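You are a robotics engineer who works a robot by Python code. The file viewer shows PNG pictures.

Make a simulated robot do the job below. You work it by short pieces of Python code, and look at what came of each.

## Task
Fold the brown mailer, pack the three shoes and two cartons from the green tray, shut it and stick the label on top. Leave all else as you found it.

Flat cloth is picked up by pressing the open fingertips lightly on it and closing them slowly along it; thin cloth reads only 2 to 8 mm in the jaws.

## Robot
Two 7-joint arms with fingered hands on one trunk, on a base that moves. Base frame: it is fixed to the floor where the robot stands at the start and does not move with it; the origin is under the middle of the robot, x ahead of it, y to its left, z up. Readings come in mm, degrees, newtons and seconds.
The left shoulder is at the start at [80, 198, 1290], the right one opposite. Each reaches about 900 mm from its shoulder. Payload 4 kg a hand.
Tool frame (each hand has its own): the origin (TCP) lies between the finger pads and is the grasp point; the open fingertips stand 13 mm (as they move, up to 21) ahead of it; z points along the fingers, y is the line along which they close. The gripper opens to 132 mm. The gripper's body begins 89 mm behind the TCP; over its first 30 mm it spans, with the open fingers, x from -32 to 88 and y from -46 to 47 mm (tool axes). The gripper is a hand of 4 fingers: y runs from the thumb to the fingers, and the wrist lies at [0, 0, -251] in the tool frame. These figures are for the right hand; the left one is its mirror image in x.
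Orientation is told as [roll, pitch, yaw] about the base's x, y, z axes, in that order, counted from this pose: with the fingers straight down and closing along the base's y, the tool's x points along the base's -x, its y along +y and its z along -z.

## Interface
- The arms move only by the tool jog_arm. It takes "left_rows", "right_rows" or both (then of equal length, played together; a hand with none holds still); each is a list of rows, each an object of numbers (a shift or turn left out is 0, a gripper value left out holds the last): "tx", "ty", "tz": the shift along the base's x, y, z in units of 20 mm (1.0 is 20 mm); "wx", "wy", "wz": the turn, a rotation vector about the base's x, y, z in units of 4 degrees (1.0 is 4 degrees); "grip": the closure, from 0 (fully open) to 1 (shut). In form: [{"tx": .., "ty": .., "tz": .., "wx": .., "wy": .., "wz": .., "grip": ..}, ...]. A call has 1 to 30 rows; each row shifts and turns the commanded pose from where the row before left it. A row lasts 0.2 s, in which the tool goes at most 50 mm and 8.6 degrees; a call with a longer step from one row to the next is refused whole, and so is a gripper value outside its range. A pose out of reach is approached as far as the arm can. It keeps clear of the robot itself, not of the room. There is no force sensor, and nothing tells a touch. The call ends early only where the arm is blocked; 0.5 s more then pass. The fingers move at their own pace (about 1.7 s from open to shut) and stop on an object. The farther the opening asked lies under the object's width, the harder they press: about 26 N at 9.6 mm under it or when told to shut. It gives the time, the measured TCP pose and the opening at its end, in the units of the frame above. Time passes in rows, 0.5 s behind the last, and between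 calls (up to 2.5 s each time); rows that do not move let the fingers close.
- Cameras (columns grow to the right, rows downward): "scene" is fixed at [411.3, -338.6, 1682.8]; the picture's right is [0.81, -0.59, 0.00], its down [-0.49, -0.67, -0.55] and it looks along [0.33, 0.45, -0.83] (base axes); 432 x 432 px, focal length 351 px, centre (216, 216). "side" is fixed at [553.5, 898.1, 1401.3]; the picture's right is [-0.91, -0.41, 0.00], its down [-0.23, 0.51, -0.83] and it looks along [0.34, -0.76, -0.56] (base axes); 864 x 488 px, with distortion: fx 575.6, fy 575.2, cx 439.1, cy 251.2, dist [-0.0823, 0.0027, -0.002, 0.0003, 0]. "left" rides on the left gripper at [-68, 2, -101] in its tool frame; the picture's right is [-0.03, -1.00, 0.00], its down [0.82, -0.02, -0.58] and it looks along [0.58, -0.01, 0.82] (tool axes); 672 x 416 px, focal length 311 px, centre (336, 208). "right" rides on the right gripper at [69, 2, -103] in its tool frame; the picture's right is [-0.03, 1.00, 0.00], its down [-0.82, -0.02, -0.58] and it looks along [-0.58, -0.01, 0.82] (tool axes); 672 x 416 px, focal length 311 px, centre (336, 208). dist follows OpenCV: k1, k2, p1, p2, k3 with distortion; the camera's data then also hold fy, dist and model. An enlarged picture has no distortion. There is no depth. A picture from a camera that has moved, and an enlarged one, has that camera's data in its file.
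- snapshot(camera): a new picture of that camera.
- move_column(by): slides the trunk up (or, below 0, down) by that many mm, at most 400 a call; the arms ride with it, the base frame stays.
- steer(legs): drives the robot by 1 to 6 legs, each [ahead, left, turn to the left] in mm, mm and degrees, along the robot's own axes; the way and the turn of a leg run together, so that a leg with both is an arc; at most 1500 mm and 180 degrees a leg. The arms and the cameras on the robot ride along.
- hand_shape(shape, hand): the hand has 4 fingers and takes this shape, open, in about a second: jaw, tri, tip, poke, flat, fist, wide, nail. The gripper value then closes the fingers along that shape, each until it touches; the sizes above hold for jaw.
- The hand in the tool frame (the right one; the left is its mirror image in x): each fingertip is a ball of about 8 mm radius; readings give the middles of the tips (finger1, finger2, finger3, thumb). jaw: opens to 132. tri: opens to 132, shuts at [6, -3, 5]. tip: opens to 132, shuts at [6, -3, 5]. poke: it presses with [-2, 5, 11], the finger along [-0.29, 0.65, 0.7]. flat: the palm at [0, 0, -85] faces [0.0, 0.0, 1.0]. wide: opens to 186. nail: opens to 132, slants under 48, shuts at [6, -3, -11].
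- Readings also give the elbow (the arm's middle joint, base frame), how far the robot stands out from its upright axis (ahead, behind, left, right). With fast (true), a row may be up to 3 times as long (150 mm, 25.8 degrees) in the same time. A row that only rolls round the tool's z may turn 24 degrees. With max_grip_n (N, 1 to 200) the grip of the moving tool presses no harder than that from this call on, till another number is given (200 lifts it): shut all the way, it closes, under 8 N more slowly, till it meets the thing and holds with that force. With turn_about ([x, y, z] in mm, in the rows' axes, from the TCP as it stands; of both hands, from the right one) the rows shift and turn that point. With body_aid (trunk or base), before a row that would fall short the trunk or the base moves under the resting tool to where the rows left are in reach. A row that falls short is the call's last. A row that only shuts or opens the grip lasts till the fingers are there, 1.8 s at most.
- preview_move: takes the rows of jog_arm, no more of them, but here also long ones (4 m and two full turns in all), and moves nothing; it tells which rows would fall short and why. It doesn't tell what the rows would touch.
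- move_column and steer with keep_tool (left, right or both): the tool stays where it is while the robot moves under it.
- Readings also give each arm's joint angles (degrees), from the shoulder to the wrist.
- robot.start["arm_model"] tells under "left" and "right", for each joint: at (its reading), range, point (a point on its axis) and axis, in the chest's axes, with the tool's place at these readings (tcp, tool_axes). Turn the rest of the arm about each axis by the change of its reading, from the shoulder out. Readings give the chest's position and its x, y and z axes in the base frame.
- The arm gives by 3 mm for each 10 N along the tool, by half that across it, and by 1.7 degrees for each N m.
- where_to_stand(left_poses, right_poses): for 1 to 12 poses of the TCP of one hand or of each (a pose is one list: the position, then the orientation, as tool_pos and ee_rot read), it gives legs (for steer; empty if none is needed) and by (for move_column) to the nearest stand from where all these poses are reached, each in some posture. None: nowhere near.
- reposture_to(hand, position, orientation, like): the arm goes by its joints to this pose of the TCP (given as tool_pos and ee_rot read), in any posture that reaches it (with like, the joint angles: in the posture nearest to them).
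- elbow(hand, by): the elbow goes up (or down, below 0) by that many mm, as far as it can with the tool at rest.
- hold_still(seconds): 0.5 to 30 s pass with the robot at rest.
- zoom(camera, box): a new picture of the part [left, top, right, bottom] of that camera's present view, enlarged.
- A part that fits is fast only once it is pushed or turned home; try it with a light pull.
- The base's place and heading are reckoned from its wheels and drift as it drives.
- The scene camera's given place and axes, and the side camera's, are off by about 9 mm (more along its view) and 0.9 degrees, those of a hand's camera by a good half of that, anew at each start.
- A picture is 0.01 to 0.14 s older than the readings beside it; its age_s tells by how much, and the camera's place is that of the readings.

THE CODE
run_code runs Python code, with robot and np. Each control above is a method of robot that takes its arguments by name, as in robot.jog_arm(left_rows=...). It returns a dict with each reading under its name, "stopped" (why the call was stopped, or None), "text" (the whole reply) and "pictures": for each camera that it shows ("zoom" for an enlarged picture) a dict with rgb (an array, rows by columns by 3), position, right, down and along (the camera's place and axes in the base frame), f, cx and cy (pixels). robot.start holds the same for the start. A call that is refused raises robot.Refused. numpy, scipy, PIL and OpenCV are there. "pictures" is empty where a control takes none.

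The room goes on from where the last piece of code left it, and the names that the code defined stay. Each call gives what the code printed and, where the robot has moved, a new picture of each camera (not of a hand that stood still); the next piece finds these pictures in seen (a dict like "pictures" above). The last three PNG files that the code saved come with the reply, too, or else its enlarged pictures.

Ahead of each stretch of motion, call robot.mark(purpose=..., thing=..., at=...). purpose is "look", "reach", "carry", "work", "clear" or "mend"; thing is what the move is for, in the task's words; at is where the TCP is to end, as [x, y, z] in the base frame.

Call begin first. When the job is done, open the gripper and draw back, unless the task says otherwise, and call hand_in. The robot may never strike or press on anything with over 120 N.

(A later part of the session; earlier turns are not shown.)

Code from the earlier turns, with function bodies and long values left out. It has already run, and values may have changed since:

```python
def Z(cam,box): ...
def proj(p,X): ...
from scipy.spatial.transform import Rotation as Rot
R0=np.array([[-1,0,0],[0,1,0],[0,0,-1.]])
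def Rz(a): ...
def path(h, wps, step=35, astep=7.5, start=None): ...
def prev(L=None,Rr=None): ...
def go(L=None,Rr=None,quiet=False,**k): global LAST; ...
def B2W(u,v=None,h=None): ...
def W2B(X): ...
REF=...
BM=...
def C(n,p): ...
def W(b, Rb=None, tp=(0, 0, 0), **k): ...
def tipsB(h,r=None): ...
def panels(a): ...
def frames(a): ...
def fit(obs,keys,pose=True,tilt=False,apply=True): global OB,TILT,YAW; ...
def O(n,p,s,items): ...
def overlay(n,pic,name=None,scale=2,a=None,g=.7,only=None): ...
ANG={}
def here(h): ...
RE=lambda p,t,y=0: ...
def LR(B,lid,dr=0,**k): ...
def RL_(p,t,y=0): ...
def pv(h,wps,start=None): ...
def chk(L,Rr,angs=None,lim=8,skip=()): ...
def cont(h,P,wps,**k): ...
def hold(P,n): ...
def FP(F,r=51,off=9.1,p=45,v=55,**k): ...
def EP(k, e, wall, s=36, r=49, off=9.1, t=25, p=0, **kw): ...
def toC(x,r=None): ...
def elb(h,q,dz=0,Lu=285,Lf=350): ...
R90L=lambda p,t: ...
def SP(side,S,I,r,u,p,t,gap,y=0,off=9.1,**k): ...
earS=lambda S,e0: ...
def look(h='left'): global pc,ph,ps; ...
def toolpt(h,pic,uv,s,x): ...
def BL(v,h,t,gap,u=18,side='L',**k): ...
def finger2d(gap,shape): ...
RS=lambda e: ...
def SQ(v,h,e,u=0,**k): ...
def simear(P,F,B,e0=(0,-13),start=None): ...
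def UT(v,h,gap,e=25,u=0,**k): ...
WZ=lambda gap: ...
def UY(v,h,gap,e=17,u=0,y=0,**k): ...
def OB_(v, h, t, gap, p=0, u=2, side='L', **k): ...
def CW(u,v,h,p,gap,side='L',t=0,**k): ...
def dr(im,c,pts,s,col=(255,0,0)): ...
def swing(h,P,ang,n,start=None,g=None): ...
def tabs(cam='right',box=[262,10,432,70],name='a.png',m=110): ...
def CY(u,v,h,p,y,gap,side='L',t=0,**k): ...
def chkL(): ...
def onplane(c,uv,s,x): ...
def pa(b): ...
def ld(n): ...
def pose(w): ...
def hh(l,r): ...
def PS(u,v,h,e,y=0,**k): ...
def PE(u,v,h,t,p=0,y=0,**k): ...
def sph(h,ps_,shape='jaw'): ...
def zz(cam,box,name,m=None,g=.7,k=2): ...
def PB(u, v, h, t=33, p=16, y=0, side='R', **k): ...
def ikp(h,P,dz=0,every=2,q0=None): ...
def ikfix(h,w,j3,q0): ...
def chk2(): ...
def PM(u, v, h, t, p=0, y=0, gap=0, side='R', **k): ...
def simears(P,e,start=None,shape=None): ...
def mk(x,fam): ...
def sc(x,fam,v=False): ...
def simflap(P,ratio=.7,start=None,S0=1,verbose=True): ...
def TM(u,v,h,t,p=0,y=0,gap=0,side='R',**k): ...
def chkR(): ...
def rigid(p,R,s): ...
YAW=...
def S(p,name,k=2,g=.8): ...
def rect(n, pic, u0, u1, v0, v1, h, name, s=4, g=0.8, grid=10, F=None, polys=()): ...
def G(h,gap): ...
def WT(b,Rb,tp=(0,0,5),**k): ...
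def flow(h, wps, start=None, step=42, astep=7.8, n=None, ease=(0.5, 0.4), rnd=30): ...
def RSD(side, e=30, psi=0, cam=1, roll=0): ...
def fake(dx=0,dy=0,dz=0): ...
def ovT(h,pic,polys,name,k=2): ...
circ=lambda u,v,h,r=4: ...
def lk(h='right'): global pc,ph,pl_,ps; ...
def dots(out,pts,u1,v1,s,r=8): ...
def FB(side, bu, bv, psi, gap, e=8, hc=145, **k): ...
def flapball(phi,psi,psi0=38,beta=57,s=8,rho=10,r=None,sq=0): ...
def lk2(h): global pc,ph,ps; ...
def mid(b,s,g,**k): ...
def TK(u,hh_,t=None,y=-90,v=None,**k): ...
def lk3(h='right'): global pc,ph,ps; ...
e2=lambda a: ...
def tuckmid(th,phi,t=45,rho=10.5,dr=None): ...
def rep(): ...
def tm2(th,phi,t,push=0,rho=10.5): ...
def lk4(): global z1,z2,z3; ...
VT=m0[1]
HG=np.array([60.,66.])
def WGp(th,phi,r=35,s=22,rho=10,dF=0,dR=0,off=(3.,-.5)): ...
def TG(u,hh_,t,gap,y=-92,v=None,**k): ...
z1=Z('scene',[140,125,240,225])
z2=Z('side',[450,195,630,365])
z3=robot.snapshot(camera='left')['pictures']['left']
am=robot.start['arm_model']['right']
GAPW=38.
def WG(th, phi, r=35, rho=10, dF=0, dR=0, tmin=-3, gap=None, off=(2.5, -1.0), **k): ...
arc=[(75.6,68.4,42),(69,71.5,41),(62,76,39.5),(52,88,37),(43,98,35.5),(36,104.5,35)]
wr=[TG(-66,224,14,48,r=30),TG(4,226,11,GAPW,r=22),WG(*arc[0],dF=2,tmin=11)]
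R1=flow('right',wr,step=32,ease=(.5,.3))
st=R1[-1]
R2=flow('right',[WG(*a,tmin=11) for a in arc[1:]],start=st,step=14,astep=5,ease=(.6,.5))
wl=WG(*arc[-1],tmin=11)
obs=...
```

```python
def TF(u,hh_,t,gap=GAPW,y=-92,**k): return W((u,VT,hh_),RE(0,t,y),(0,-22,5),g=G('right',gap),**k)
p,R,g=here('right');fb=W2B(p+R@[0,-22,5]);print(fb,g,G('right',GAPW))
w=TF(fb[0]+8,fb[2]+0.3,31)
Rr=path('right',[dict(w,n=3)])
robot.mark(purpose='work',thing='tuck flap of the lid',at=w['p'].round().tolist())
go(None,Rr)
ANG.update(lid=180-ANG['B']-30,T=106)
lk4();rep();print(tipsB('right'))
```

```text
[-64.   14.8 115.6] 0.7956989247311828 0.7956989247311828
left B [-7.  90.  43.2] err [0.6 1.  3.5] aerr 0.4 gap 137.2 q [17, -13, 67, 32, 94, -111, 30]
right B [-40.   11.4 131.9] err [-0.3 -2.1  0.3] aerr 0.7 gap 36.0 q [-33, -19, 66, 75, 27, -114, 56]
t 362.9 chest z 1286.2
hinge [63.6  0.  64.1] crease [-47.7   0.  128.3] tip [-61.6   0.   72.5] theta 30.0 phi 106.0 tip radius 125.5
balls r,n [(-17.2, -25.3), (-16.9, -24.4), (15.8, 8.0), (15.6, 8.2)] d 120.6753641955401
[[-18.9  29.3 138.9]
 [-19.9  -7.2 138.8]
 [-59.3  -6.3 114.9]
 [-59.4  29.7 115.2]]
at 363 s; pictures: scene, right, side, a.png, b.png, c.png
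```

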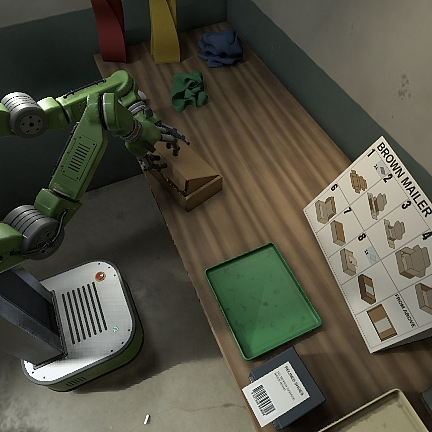

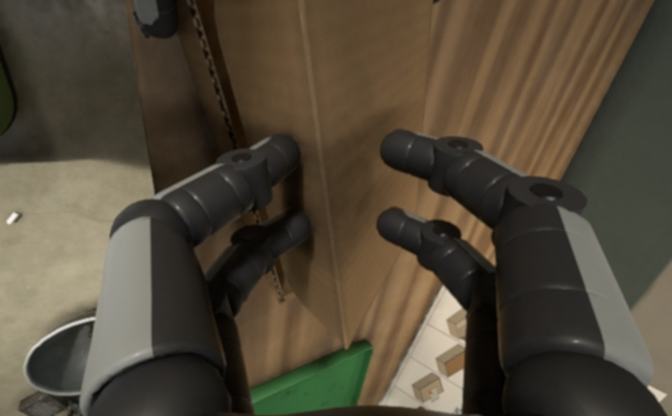

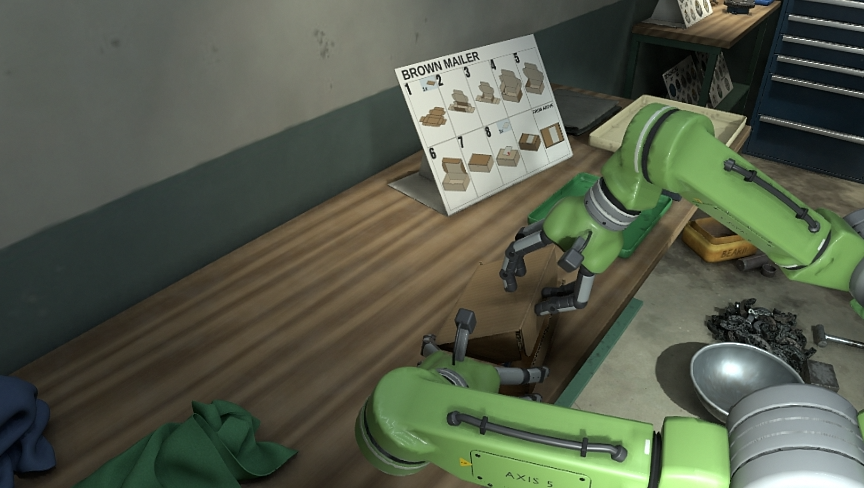

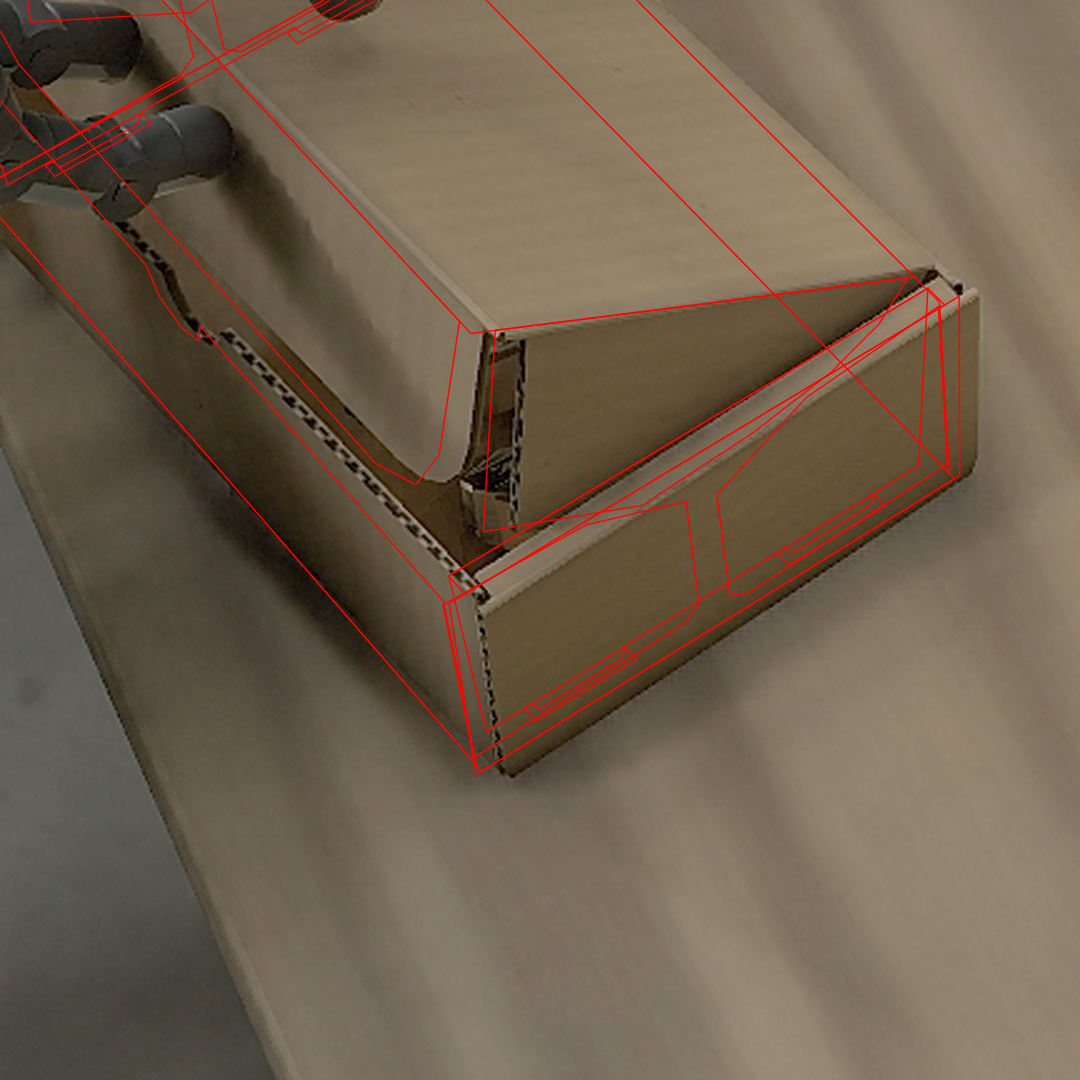

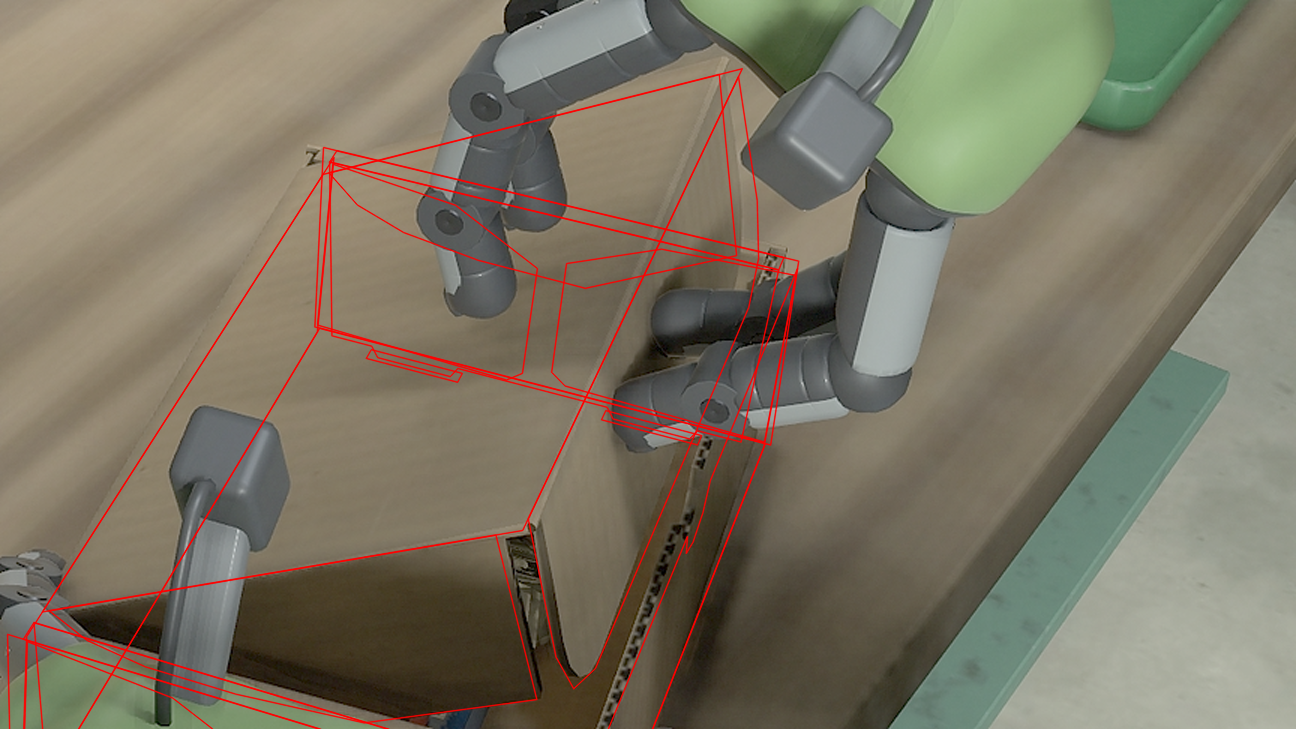

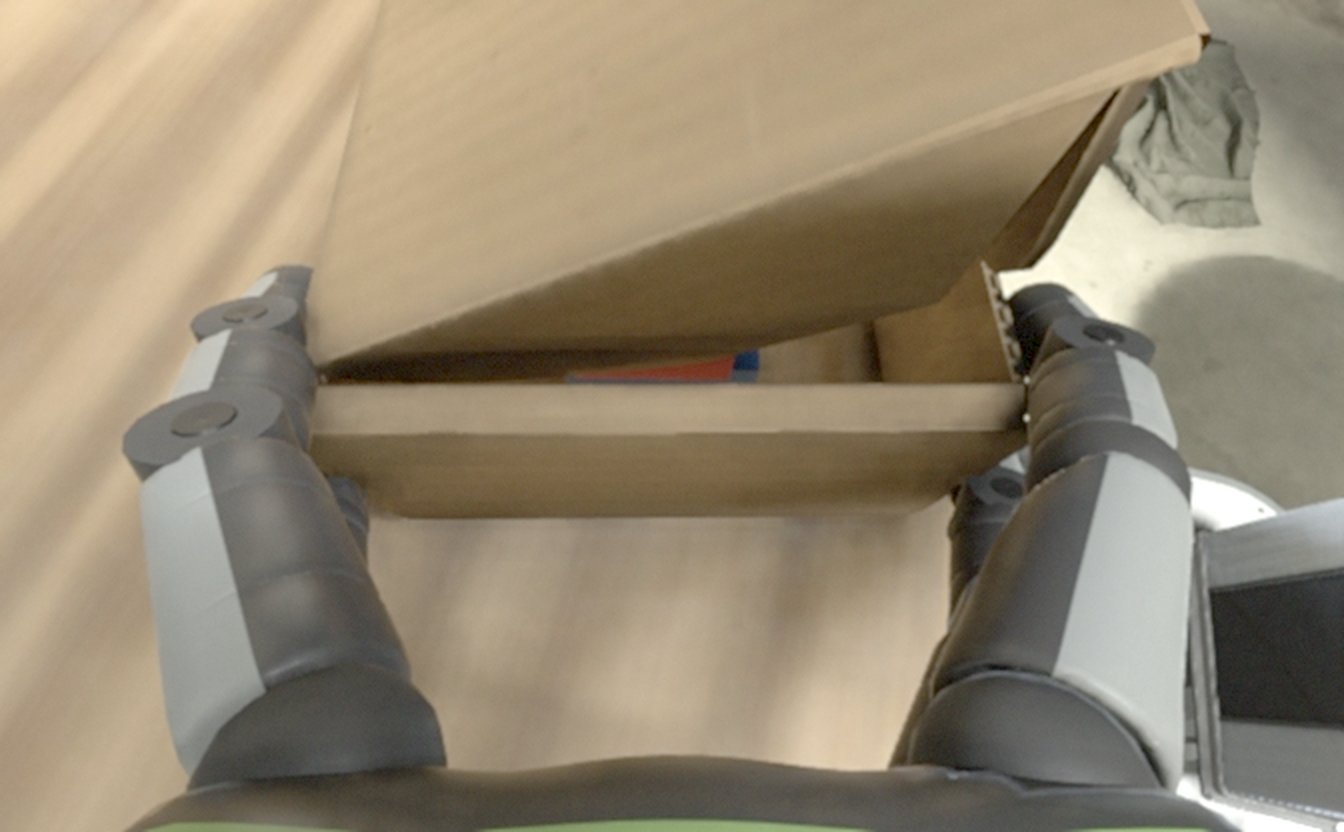

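```python
print({k:v for k,v in BM.items()})
Pn=panels(ANG)
for k in['F','SR','lid','T']:print(k,Pn[k].round(1).tolist())
for nm,pic,s in(('scene',z1,2.5),('side',z2,1.5)):
    q=C(nm,pic)
    for k in['F','SR']:
        print(nm,k,[( (proj(q,B2W(x))[0]+.5)*s).round().tolist() for x in Pn[k]])
```

```text
{'Lin_f': (-60.2, 237.7), 'Lin_b': (60.2, 237.7), 'Rin_f': (-60.2, -237.7), 'Rin_b': (60.2, -237.7), 'slotLf': (-35, 101.2), 'slotLb': (35, 101.2), 'slotRf': (-35, -101.2), 'slotRb': (35, -101.2), 'cLf': (-68.2, 106), 'cLb': (68.2, 106), 'cRf': (-68.2, -106), 'cRb': (68.2, -106), 'lidL': (231.7, 150.2), 'lidR': (231.7, -150.2), 'earRf': (-110.8, -166.3), 'earRb': (110.8, -166.3), 'earLb': (110.8, 166.3), 'earLf': (-110.8, 166.3)}
F [[-66.0, -105.0, 1.1], [-66.0, 105.0, 1.1], [-67.8, 105.0, 64.1], [-67.8, 11.0, 64.1], [-67.5, 8.0, 56.1], [-67.5, 0.0, 53.1], [-67.5, -8.0, 56.1], [-67.8, -11.0, 64.1], [-67.8, -105.0, 64.1]]
SR [[-67.5, -107.0, 1.1], [67.5, -107.0, 1.1], [67.5, -107.0, 65.1], [-67.5, -107.0, 65.1]]
lid [[63.6, -96.0, 64.1], [63.6, 96.0, 64.1], [-47.7, 96.0, 128.3], [-47.7, -96.0, 128.3]]
T [[-47.7, -92.0, 128.3], [-47.7, 92.0, 128.3], [-56.7, 92.0, 91.9], [-60.1, 86.0, 78.3], [-61.6, 72.0, 72.5], [-61.6, -72.0, 72.5], [-60.1, -86.0, 78.3], [-56.7, -92.0, 91.9]]
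scene F [[476.0, 765.0], [-19.0, 195.0], [-74.0, 17.0], [146.0, 265.0], [160.0, 297.0], [181.0, 327.0], [199.0, 341.0], [200.0, 327.0], [443.0, 601.0]]
scene SR [[476.0, 775.0], [960.0, 476.0], [959.0, 296.0], [449.0, 604.0]]
side F [[764.0, 448.0], [547.0, 996.0], [578.0, 804.0], [687.0, 536.0], [686.0, 553.0], [693.0, 542.0], [703.0, 513.0], [710.0, 481.0], [797.0, 269.0]]
side SR [[771.0, 445.0], [315.0, 327.0], [323.0, 148.0], [799.0, 261.0]]
at 363 s; pictures: none, as the robot has not moved
```

```python
# corner points of the right wall in flat-blank coordinates
FR=frames(ANG)
def inv(pan,X): return tuple((np.linalg.inv(FR[pan])@np.r_[X,1])[:3])
srs=[inv('SR',x) for x in Pn['SR']];print(np.round(srs,1))
obs=O('scene',z1,2.5,[('lid',(257.5,-96),(502,336)),('T',(315,-72),(402,463)),('SR',srs[0],(507,777)),('SR',srs[1],(976,470)),('SR',srs[2],(975,289)),('SR',srs[3],(481,603)),('F',inv('F',Pn['F'][7]),(226,330))])+O('side',z2,1.5,[('lid',(257.5,96),(531,527)),('lid',(257.5,-96),(726,62)),('T',(315,72),(597,660)),('SR',srs[2],(308,146)),('SR',srs[3],(786,250)),('F',inv('F',Pn['F'][3]),(686,513))])
fit(obs,['lid','T'],pose=True)
rep();print(tipsB('right'),tipsB('left'))
overlay('scene',z1,'a.png',2.5,g=.55);overlay('side',z2,'b.png',1.5,g=.55)
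z4=robot.snapshot(camera='right')['pictures']['right'];S(z4,'c.png',2,.55)
```

```text
[[ -67.5 -107.     1.1]
 [  67.5 -107.     1.1]
 [  67.5 -171.     1.1]
 [ -67.5 -171.     1.1]]
T [110.7   7.2] yaw-T 14.7 tilt [ 0.  0. -0.] {'lid': 58.1, 'T': 105.9}
res [0.8 0.8 0.7 1.  0.9 0.4 1.5 0.7 0.8 0.5 1.2 1.  2.6]
hinge [63.6  0.  64.1] crease [-48.    0.  127.8] tip [-61.7   0.   72. ] theta 29.7 phi 105.9 tip radius 125.6
balls r,n [(-17.4, -24.3), (-16.9, -22.4), (15.8, 10.1), (15.3, 9.3)] d 122.18156437562618
[[-20.2  32.2 138.9]
 [-22.2  -4.2 138.8]
 [-61.5  -2.3 114.9]
 [-60.6  33.7 115.2]] [[ 69.2  77.9  56.1]
 [ 70.7  98.8  26.9]
 [-81.2  99.6  25. ]
 [-82.6  80.3  56.4]]
at 363 s; pictures: a.png, b.png, c.png
```

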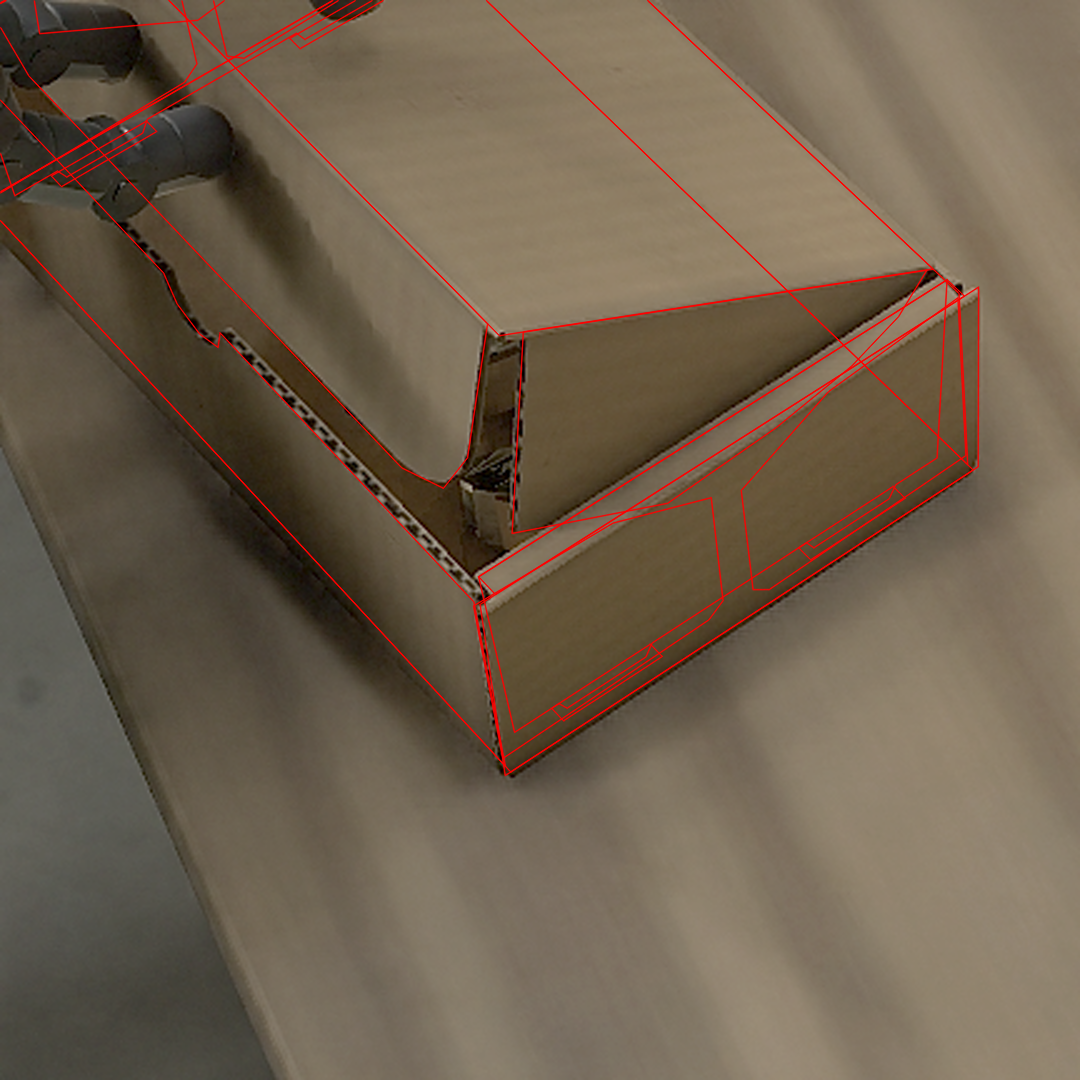

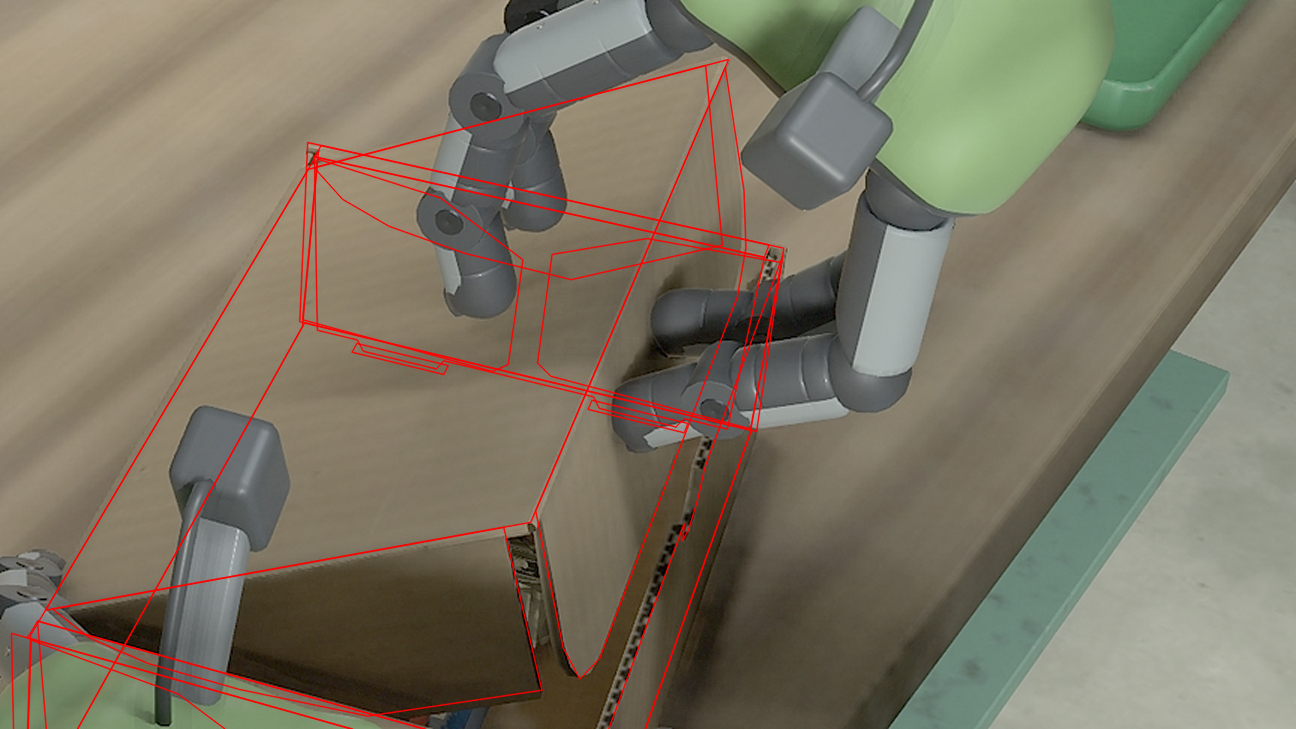

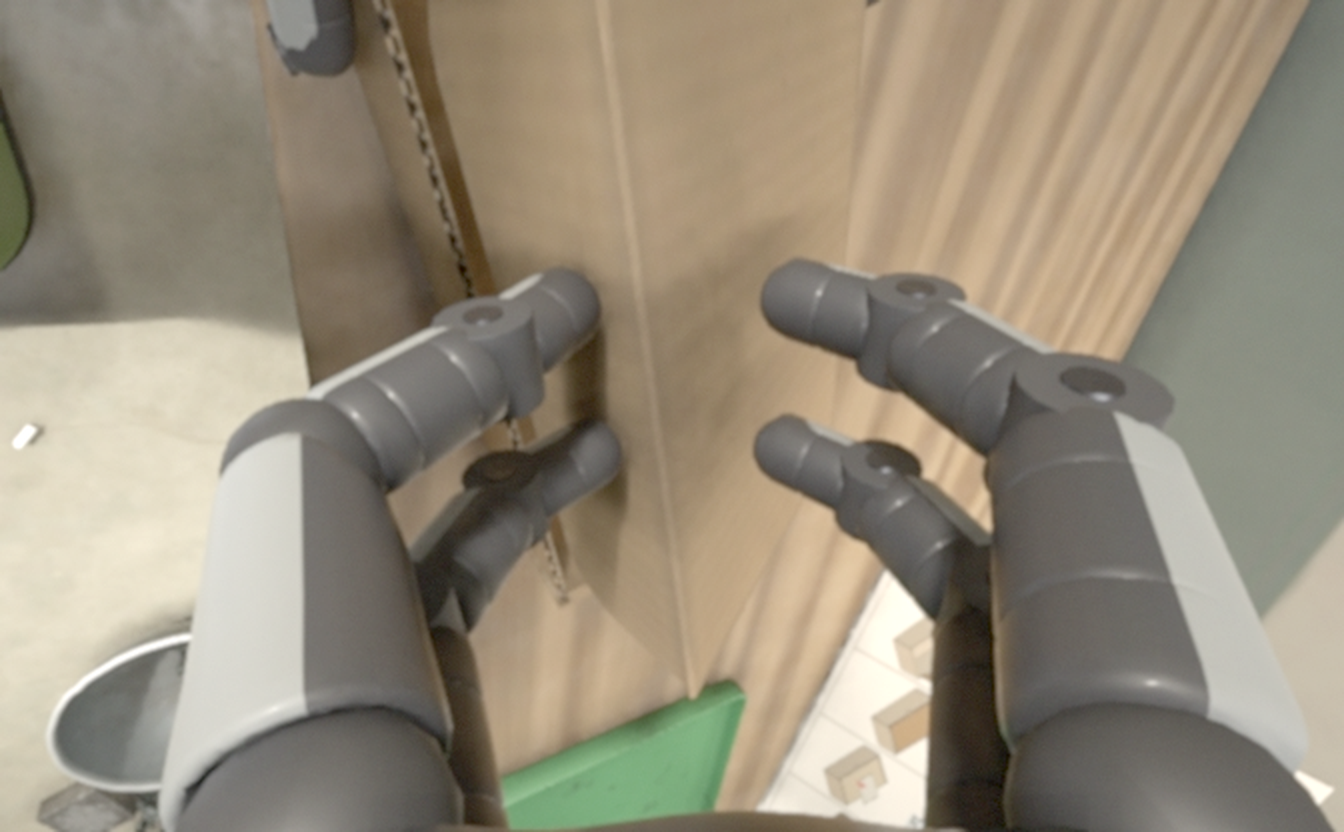

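```python
p,R,g=here('right');fb=W2B(p+R@[0,-22,5]);Rb=Rz(-YAW)@R@R0.T;print(fb)
VT=fb[1]
d0=fb[[0,2]]-HG;a0=np.degrees(np.arctan2(d0[1],d0[0]));r0_=np.linalg.norm(d0);print(a0,r0_)
Y0=-92-1.5
print(np.degrees(Rot.from_matrix(TF(0,0,31,y=Y0)['R']@R.T).magnitude()))
ws=[]
for k,da in enumerate([2.5,5.5,8.5,11]):
    q=HG+(r0_-[.8,1.2,1.2,1.0][k])*e2(a0+da);ws.append(TF(q[0],q[1],31+da*.55,y=Y0,n=1))
Rr=path('right',ws)
robot.mark(purpose='work',thing='tuck flap of the lid',at=ws[-1]['p'].round().tolist())
go(None,Rr)
ANG.update(lid=180-ANG['B']-19,T=106)
lk4();rep();print(tipsB('right'))
```

```text
[-57.7  18.  115.9]
157.0185195285202 127.81012732589421
0.00884104008848363
left B [-5.6 93.6 42.5] err [1.7 2.  2.8] aerr 0.4 gap 136.1 q [17, -13, 67, 32, 94, -111, 30]
right B [-49.2  14.5 109.7] err [ 0.4 -2.7  0.1] aerr 0.6 gap 38.3 q [-35, -25, 61, 82, 18, -101, 52]
t 364.3 chest z 1286.3
hinge [63.6  0.  64.1] crease [-57.9   0.  105.9] tip [-60.9   0.   48.5] theta 19.0 phi 106.0 tip radius 125.5
balls r,n [(-15.7, -29.0), (-15.4, -28.0), (16.1, 8.7), (17.7, 8.5)] d 118.77096168378665
[[-28.1  31.1 120. ]
 [-29.1  -5.2 119.8]
 [-67.5  -1.8  90.2]
 [-67.3  32.9  88.6]]
at 364 s; pictures: scene, right, side, a.png, b.png, c.png
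```

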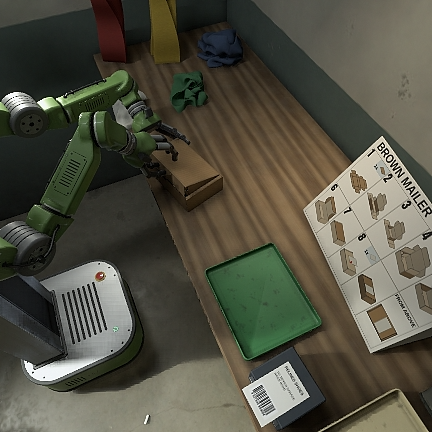

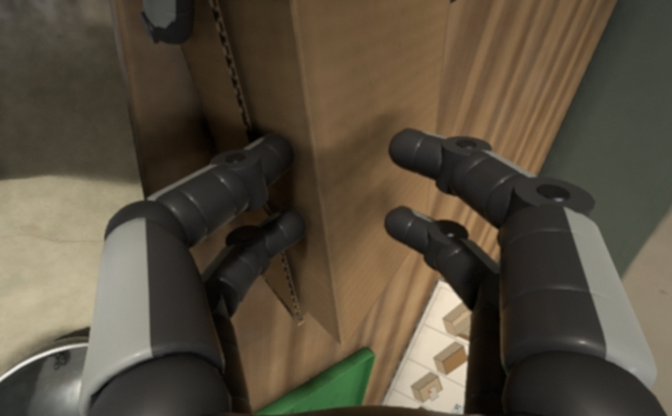

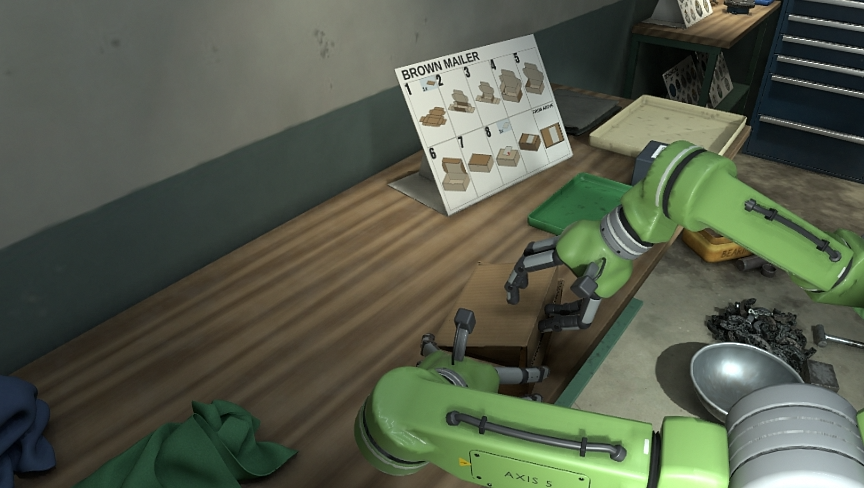

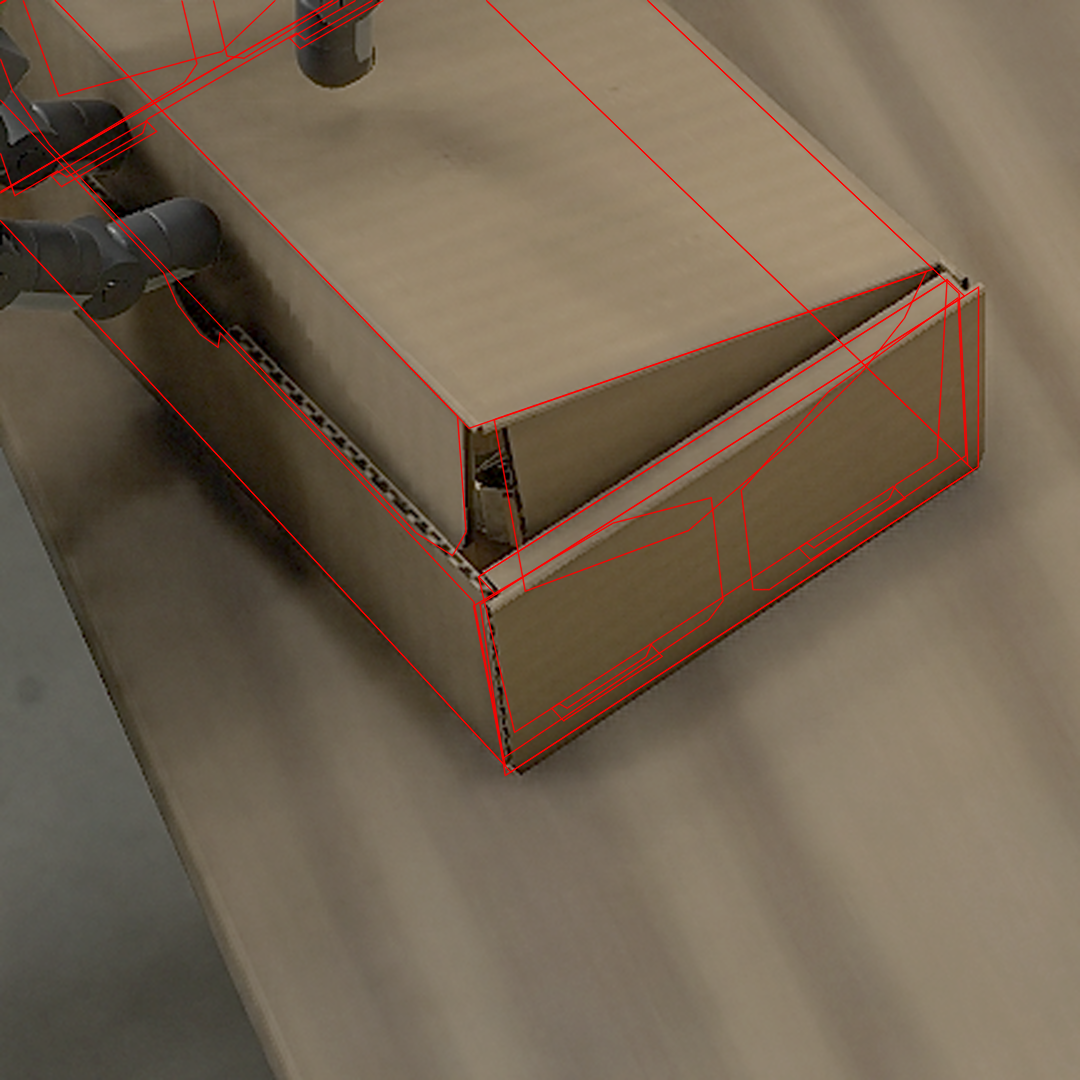

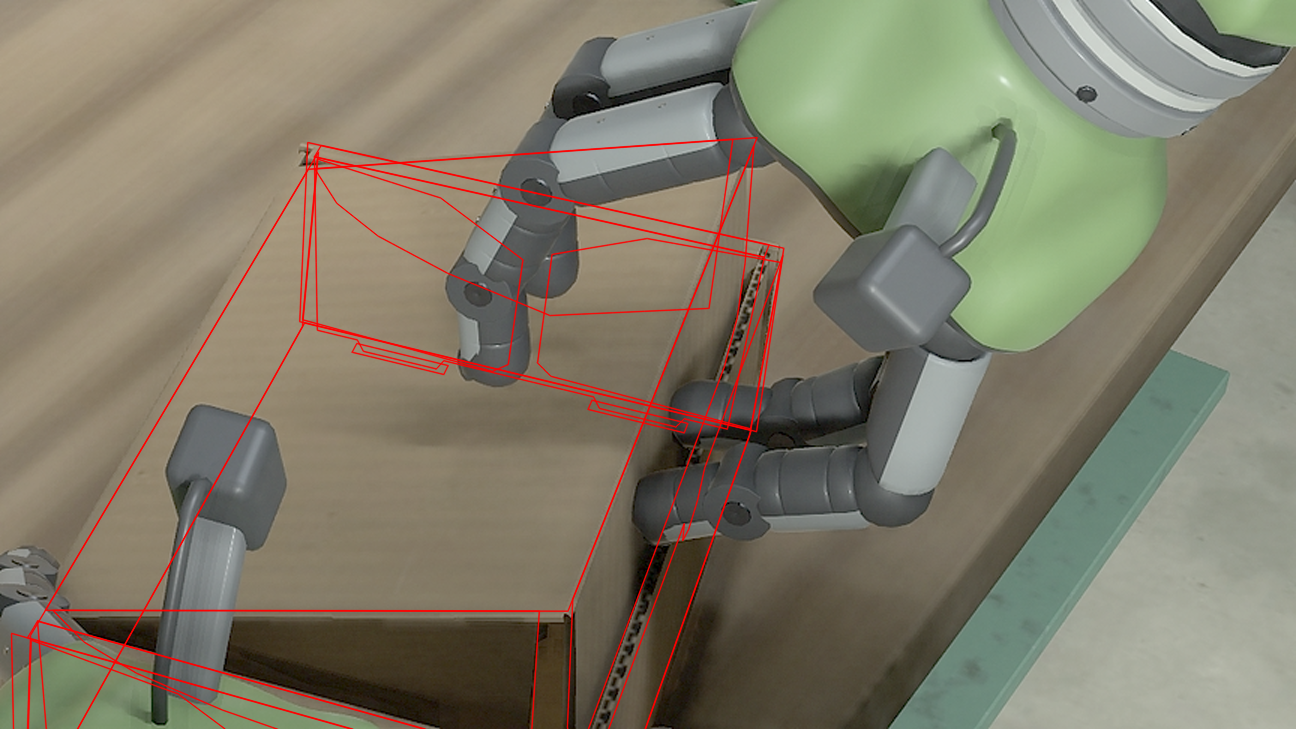

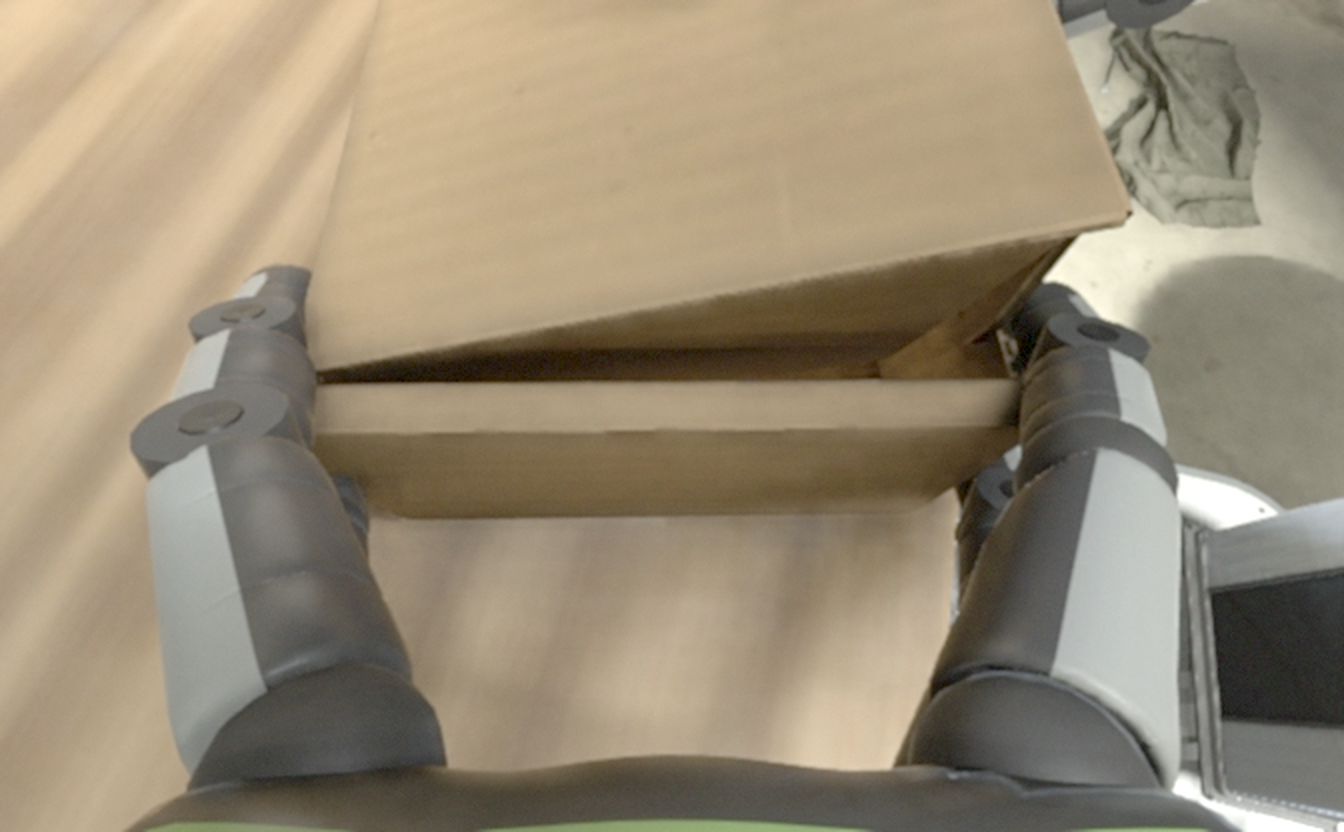

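```python
def TRr(u,hh_,t,gap,y=None,v=None,**k): return W((u,VT if v is None else v,hh_),RE(0,t,Y0 if y is None else y),(0,(gap+8)/2,4.5),g=G('right',gap),**k)
ws=[TRr(-34,115,33,46,n=1),TRr(-39.5,108,30,56,n=1),TRr(-41.5,98,28,56,n=1),TRr(-43,88,27,56,n=1),TRr(-44,80,27,56,n=1),TRr(-44.5,75,27,56,n=1),TRr(-44.5,72.5,27,56,n=1)]
Rr=path('right',ws)
pl,Rl,gl=here('left')
L=[(pl,Rl,g_) for g_ in [gl,gl,G('left',146),G('left',156),G('left',162),G('left',162),G('left',162)]]
for p_,R_,g_ in Rr:print(W2B(p_+R_@[0,-((1-g_)*186+8)/2,5]).round(0),end=' ')
print();print(ikp('right',Rr))
robot.mark(purpose='work',thing='lid of the brown mailer',at=ws[-1]['p'].round().tolist())
go(L,Rr)
ANG.update(lid=180-ANG['B']-0,T=90)
lk4();rep();print(tipsB('right'),tipsB('left'))
```

```text
[-79.  21.  85.] [-95.  21.  76.] [-98.  21.  68.] [-100.   22.   58.] [-101.   22.   50.] [-101.   22.   45.] [-101.   22.   43.] 
[(0, [-36, -24, 60, 82, 16, -101, 53]), (2, [-36, -25, 63, 79, 23, -109, 57]), (4, [-35, -24, 62, 76, 25, -110, 57]), (6, [-35, -24, 61, 76, 23, -107, 57]), (7, [-35, -24, 61, 76, 23, -107, 56])]
left B [-6.6 92.6 40.5] err [0.7 1.  0.8] aerr 0.3 gap 161.6 q [17, -13, 67, 32, 94, -111, 30]
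right B [-71.4  16.5  61. ] err [ 3.7 -3.2 -1. ] aerr 0.4 gap 57.4 q [-34, -24, 61, 76, 23, -106, 55]
t 366.4 chest z 1285.3
hinge [63.6  0.  64.1] crease [-64.9   0.   64.1] tip [-64.9   0.    6.6] theta 0.0 phi 90.0 tip radius 140.8
balls r,n [(-10.5, -30.5), (-10.3, -28.8), (23.4, 36.6), (24.0, 34.7)] d 131.67534769448773
[[ -34.3   31.9   74.5]
 [ -36.1   -3.5   74.4]
 [-101.5   -0.1   40.7]
 [ -99.6   36.8   40. ]] [[ 82.2  84.5  58.5]
 [ 83.  103.6  27.9]
 [-95.1 107.6  27.4]
 [-95.5  88.6  57.9]]
at 366 s; pictures: scene, right, left, side, a.png, b.png, c.png
```

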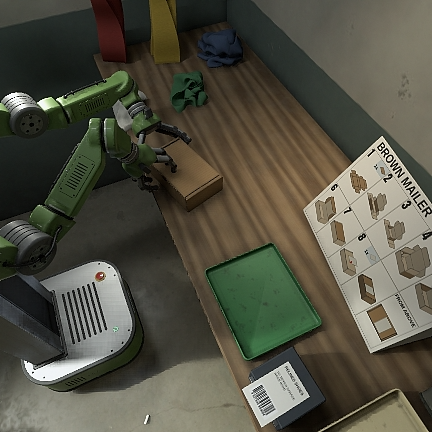

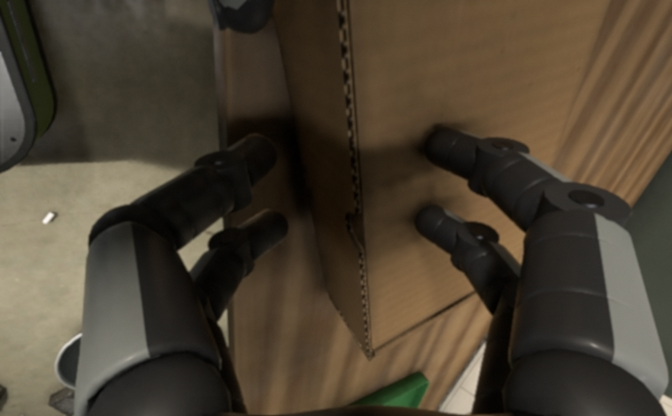

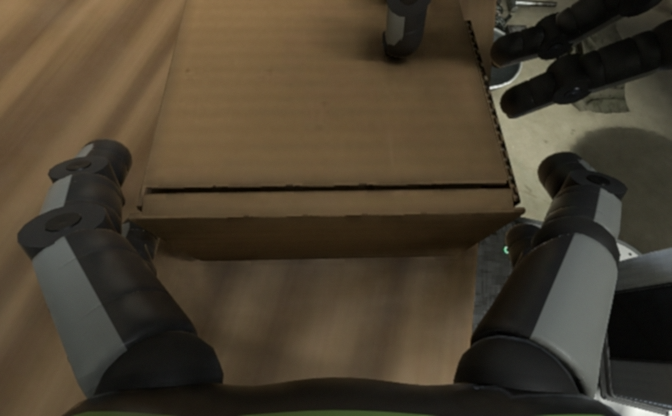

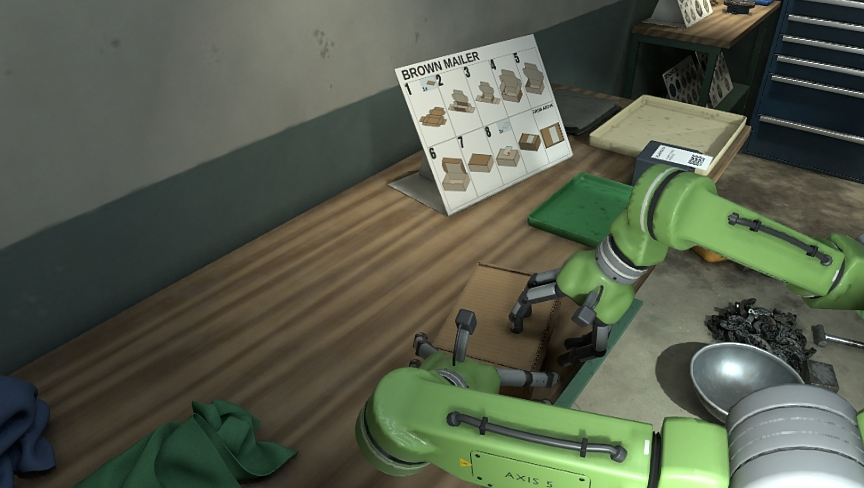

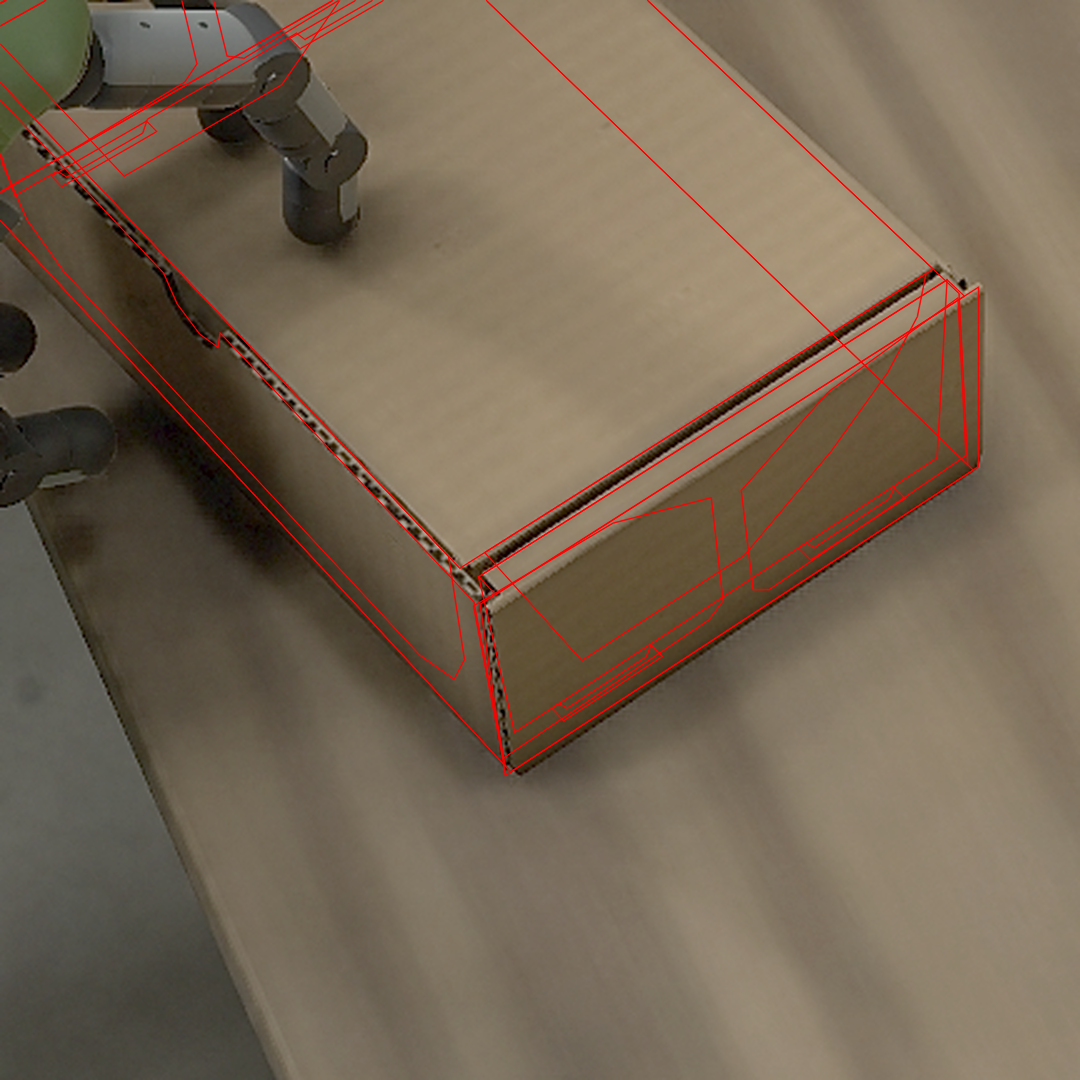

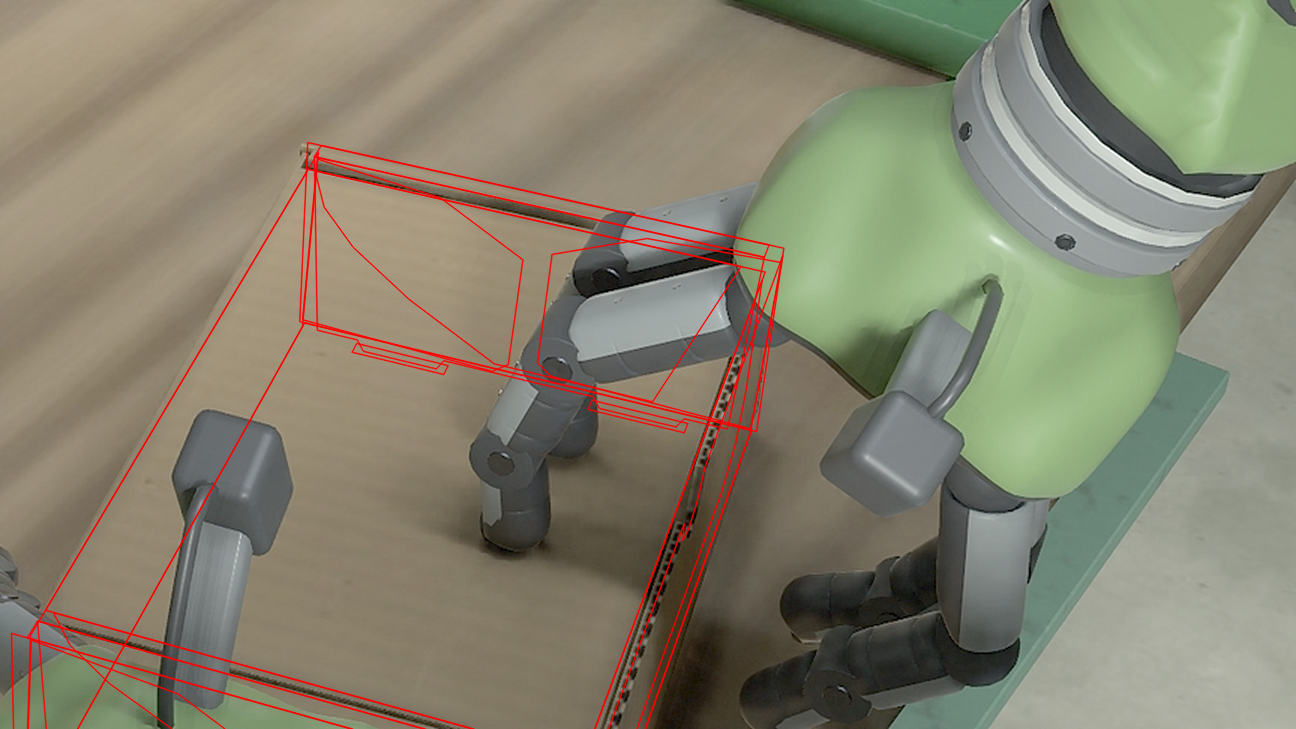

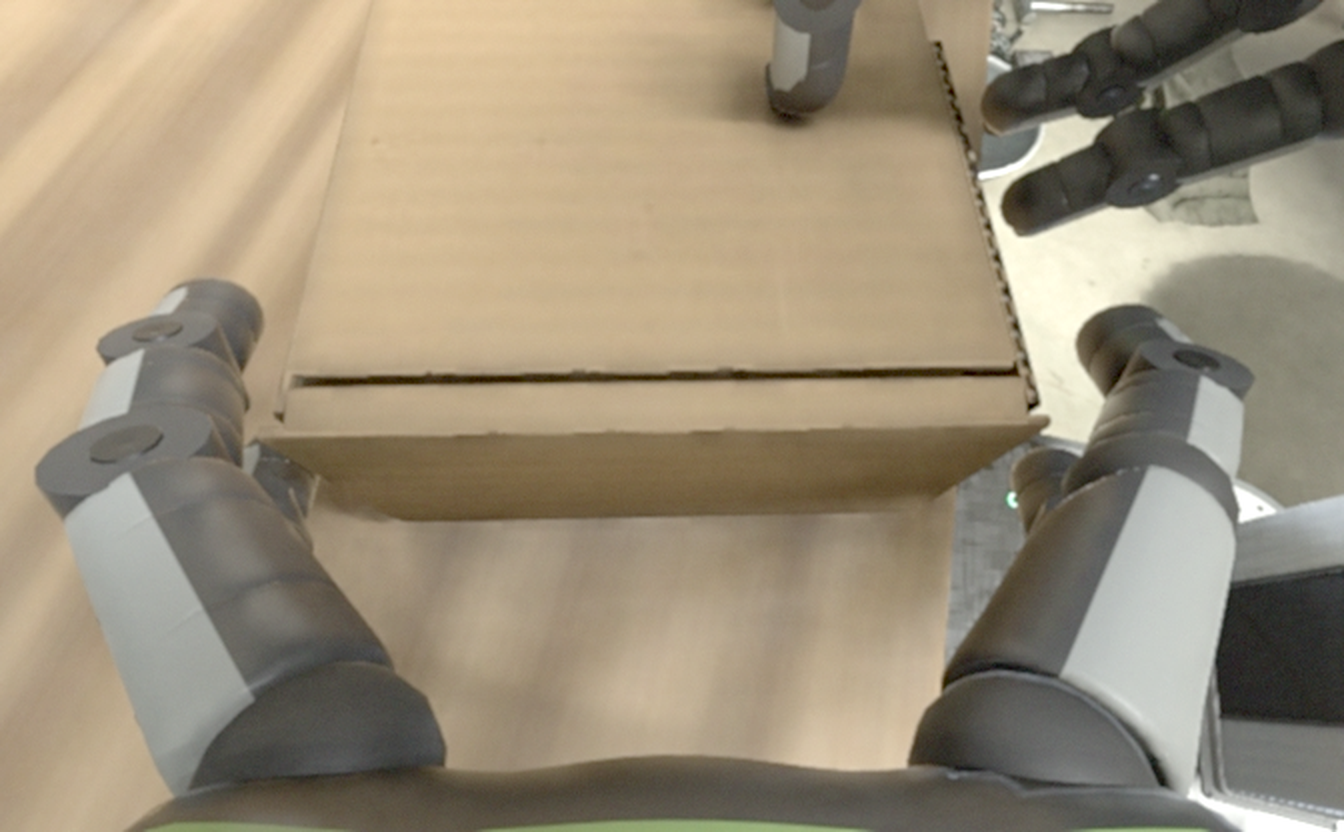

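```python
REF['shut_sc']=Z('scene',[170,180,205,215]);S(REF['shut_sc'],'a.png',2.2,.55)
REF['shut_l']=Z('left',[420,100,580,240]);S(REF['shut_l'],'b.png',1.8,.55)
REF['shut_r']=Z('right',[290,200,490,380]);S(REF['shut_r'],'c.png',1.8,.55)
```

```text
at 366 s; pictures: a.png, b.png, c.png
```

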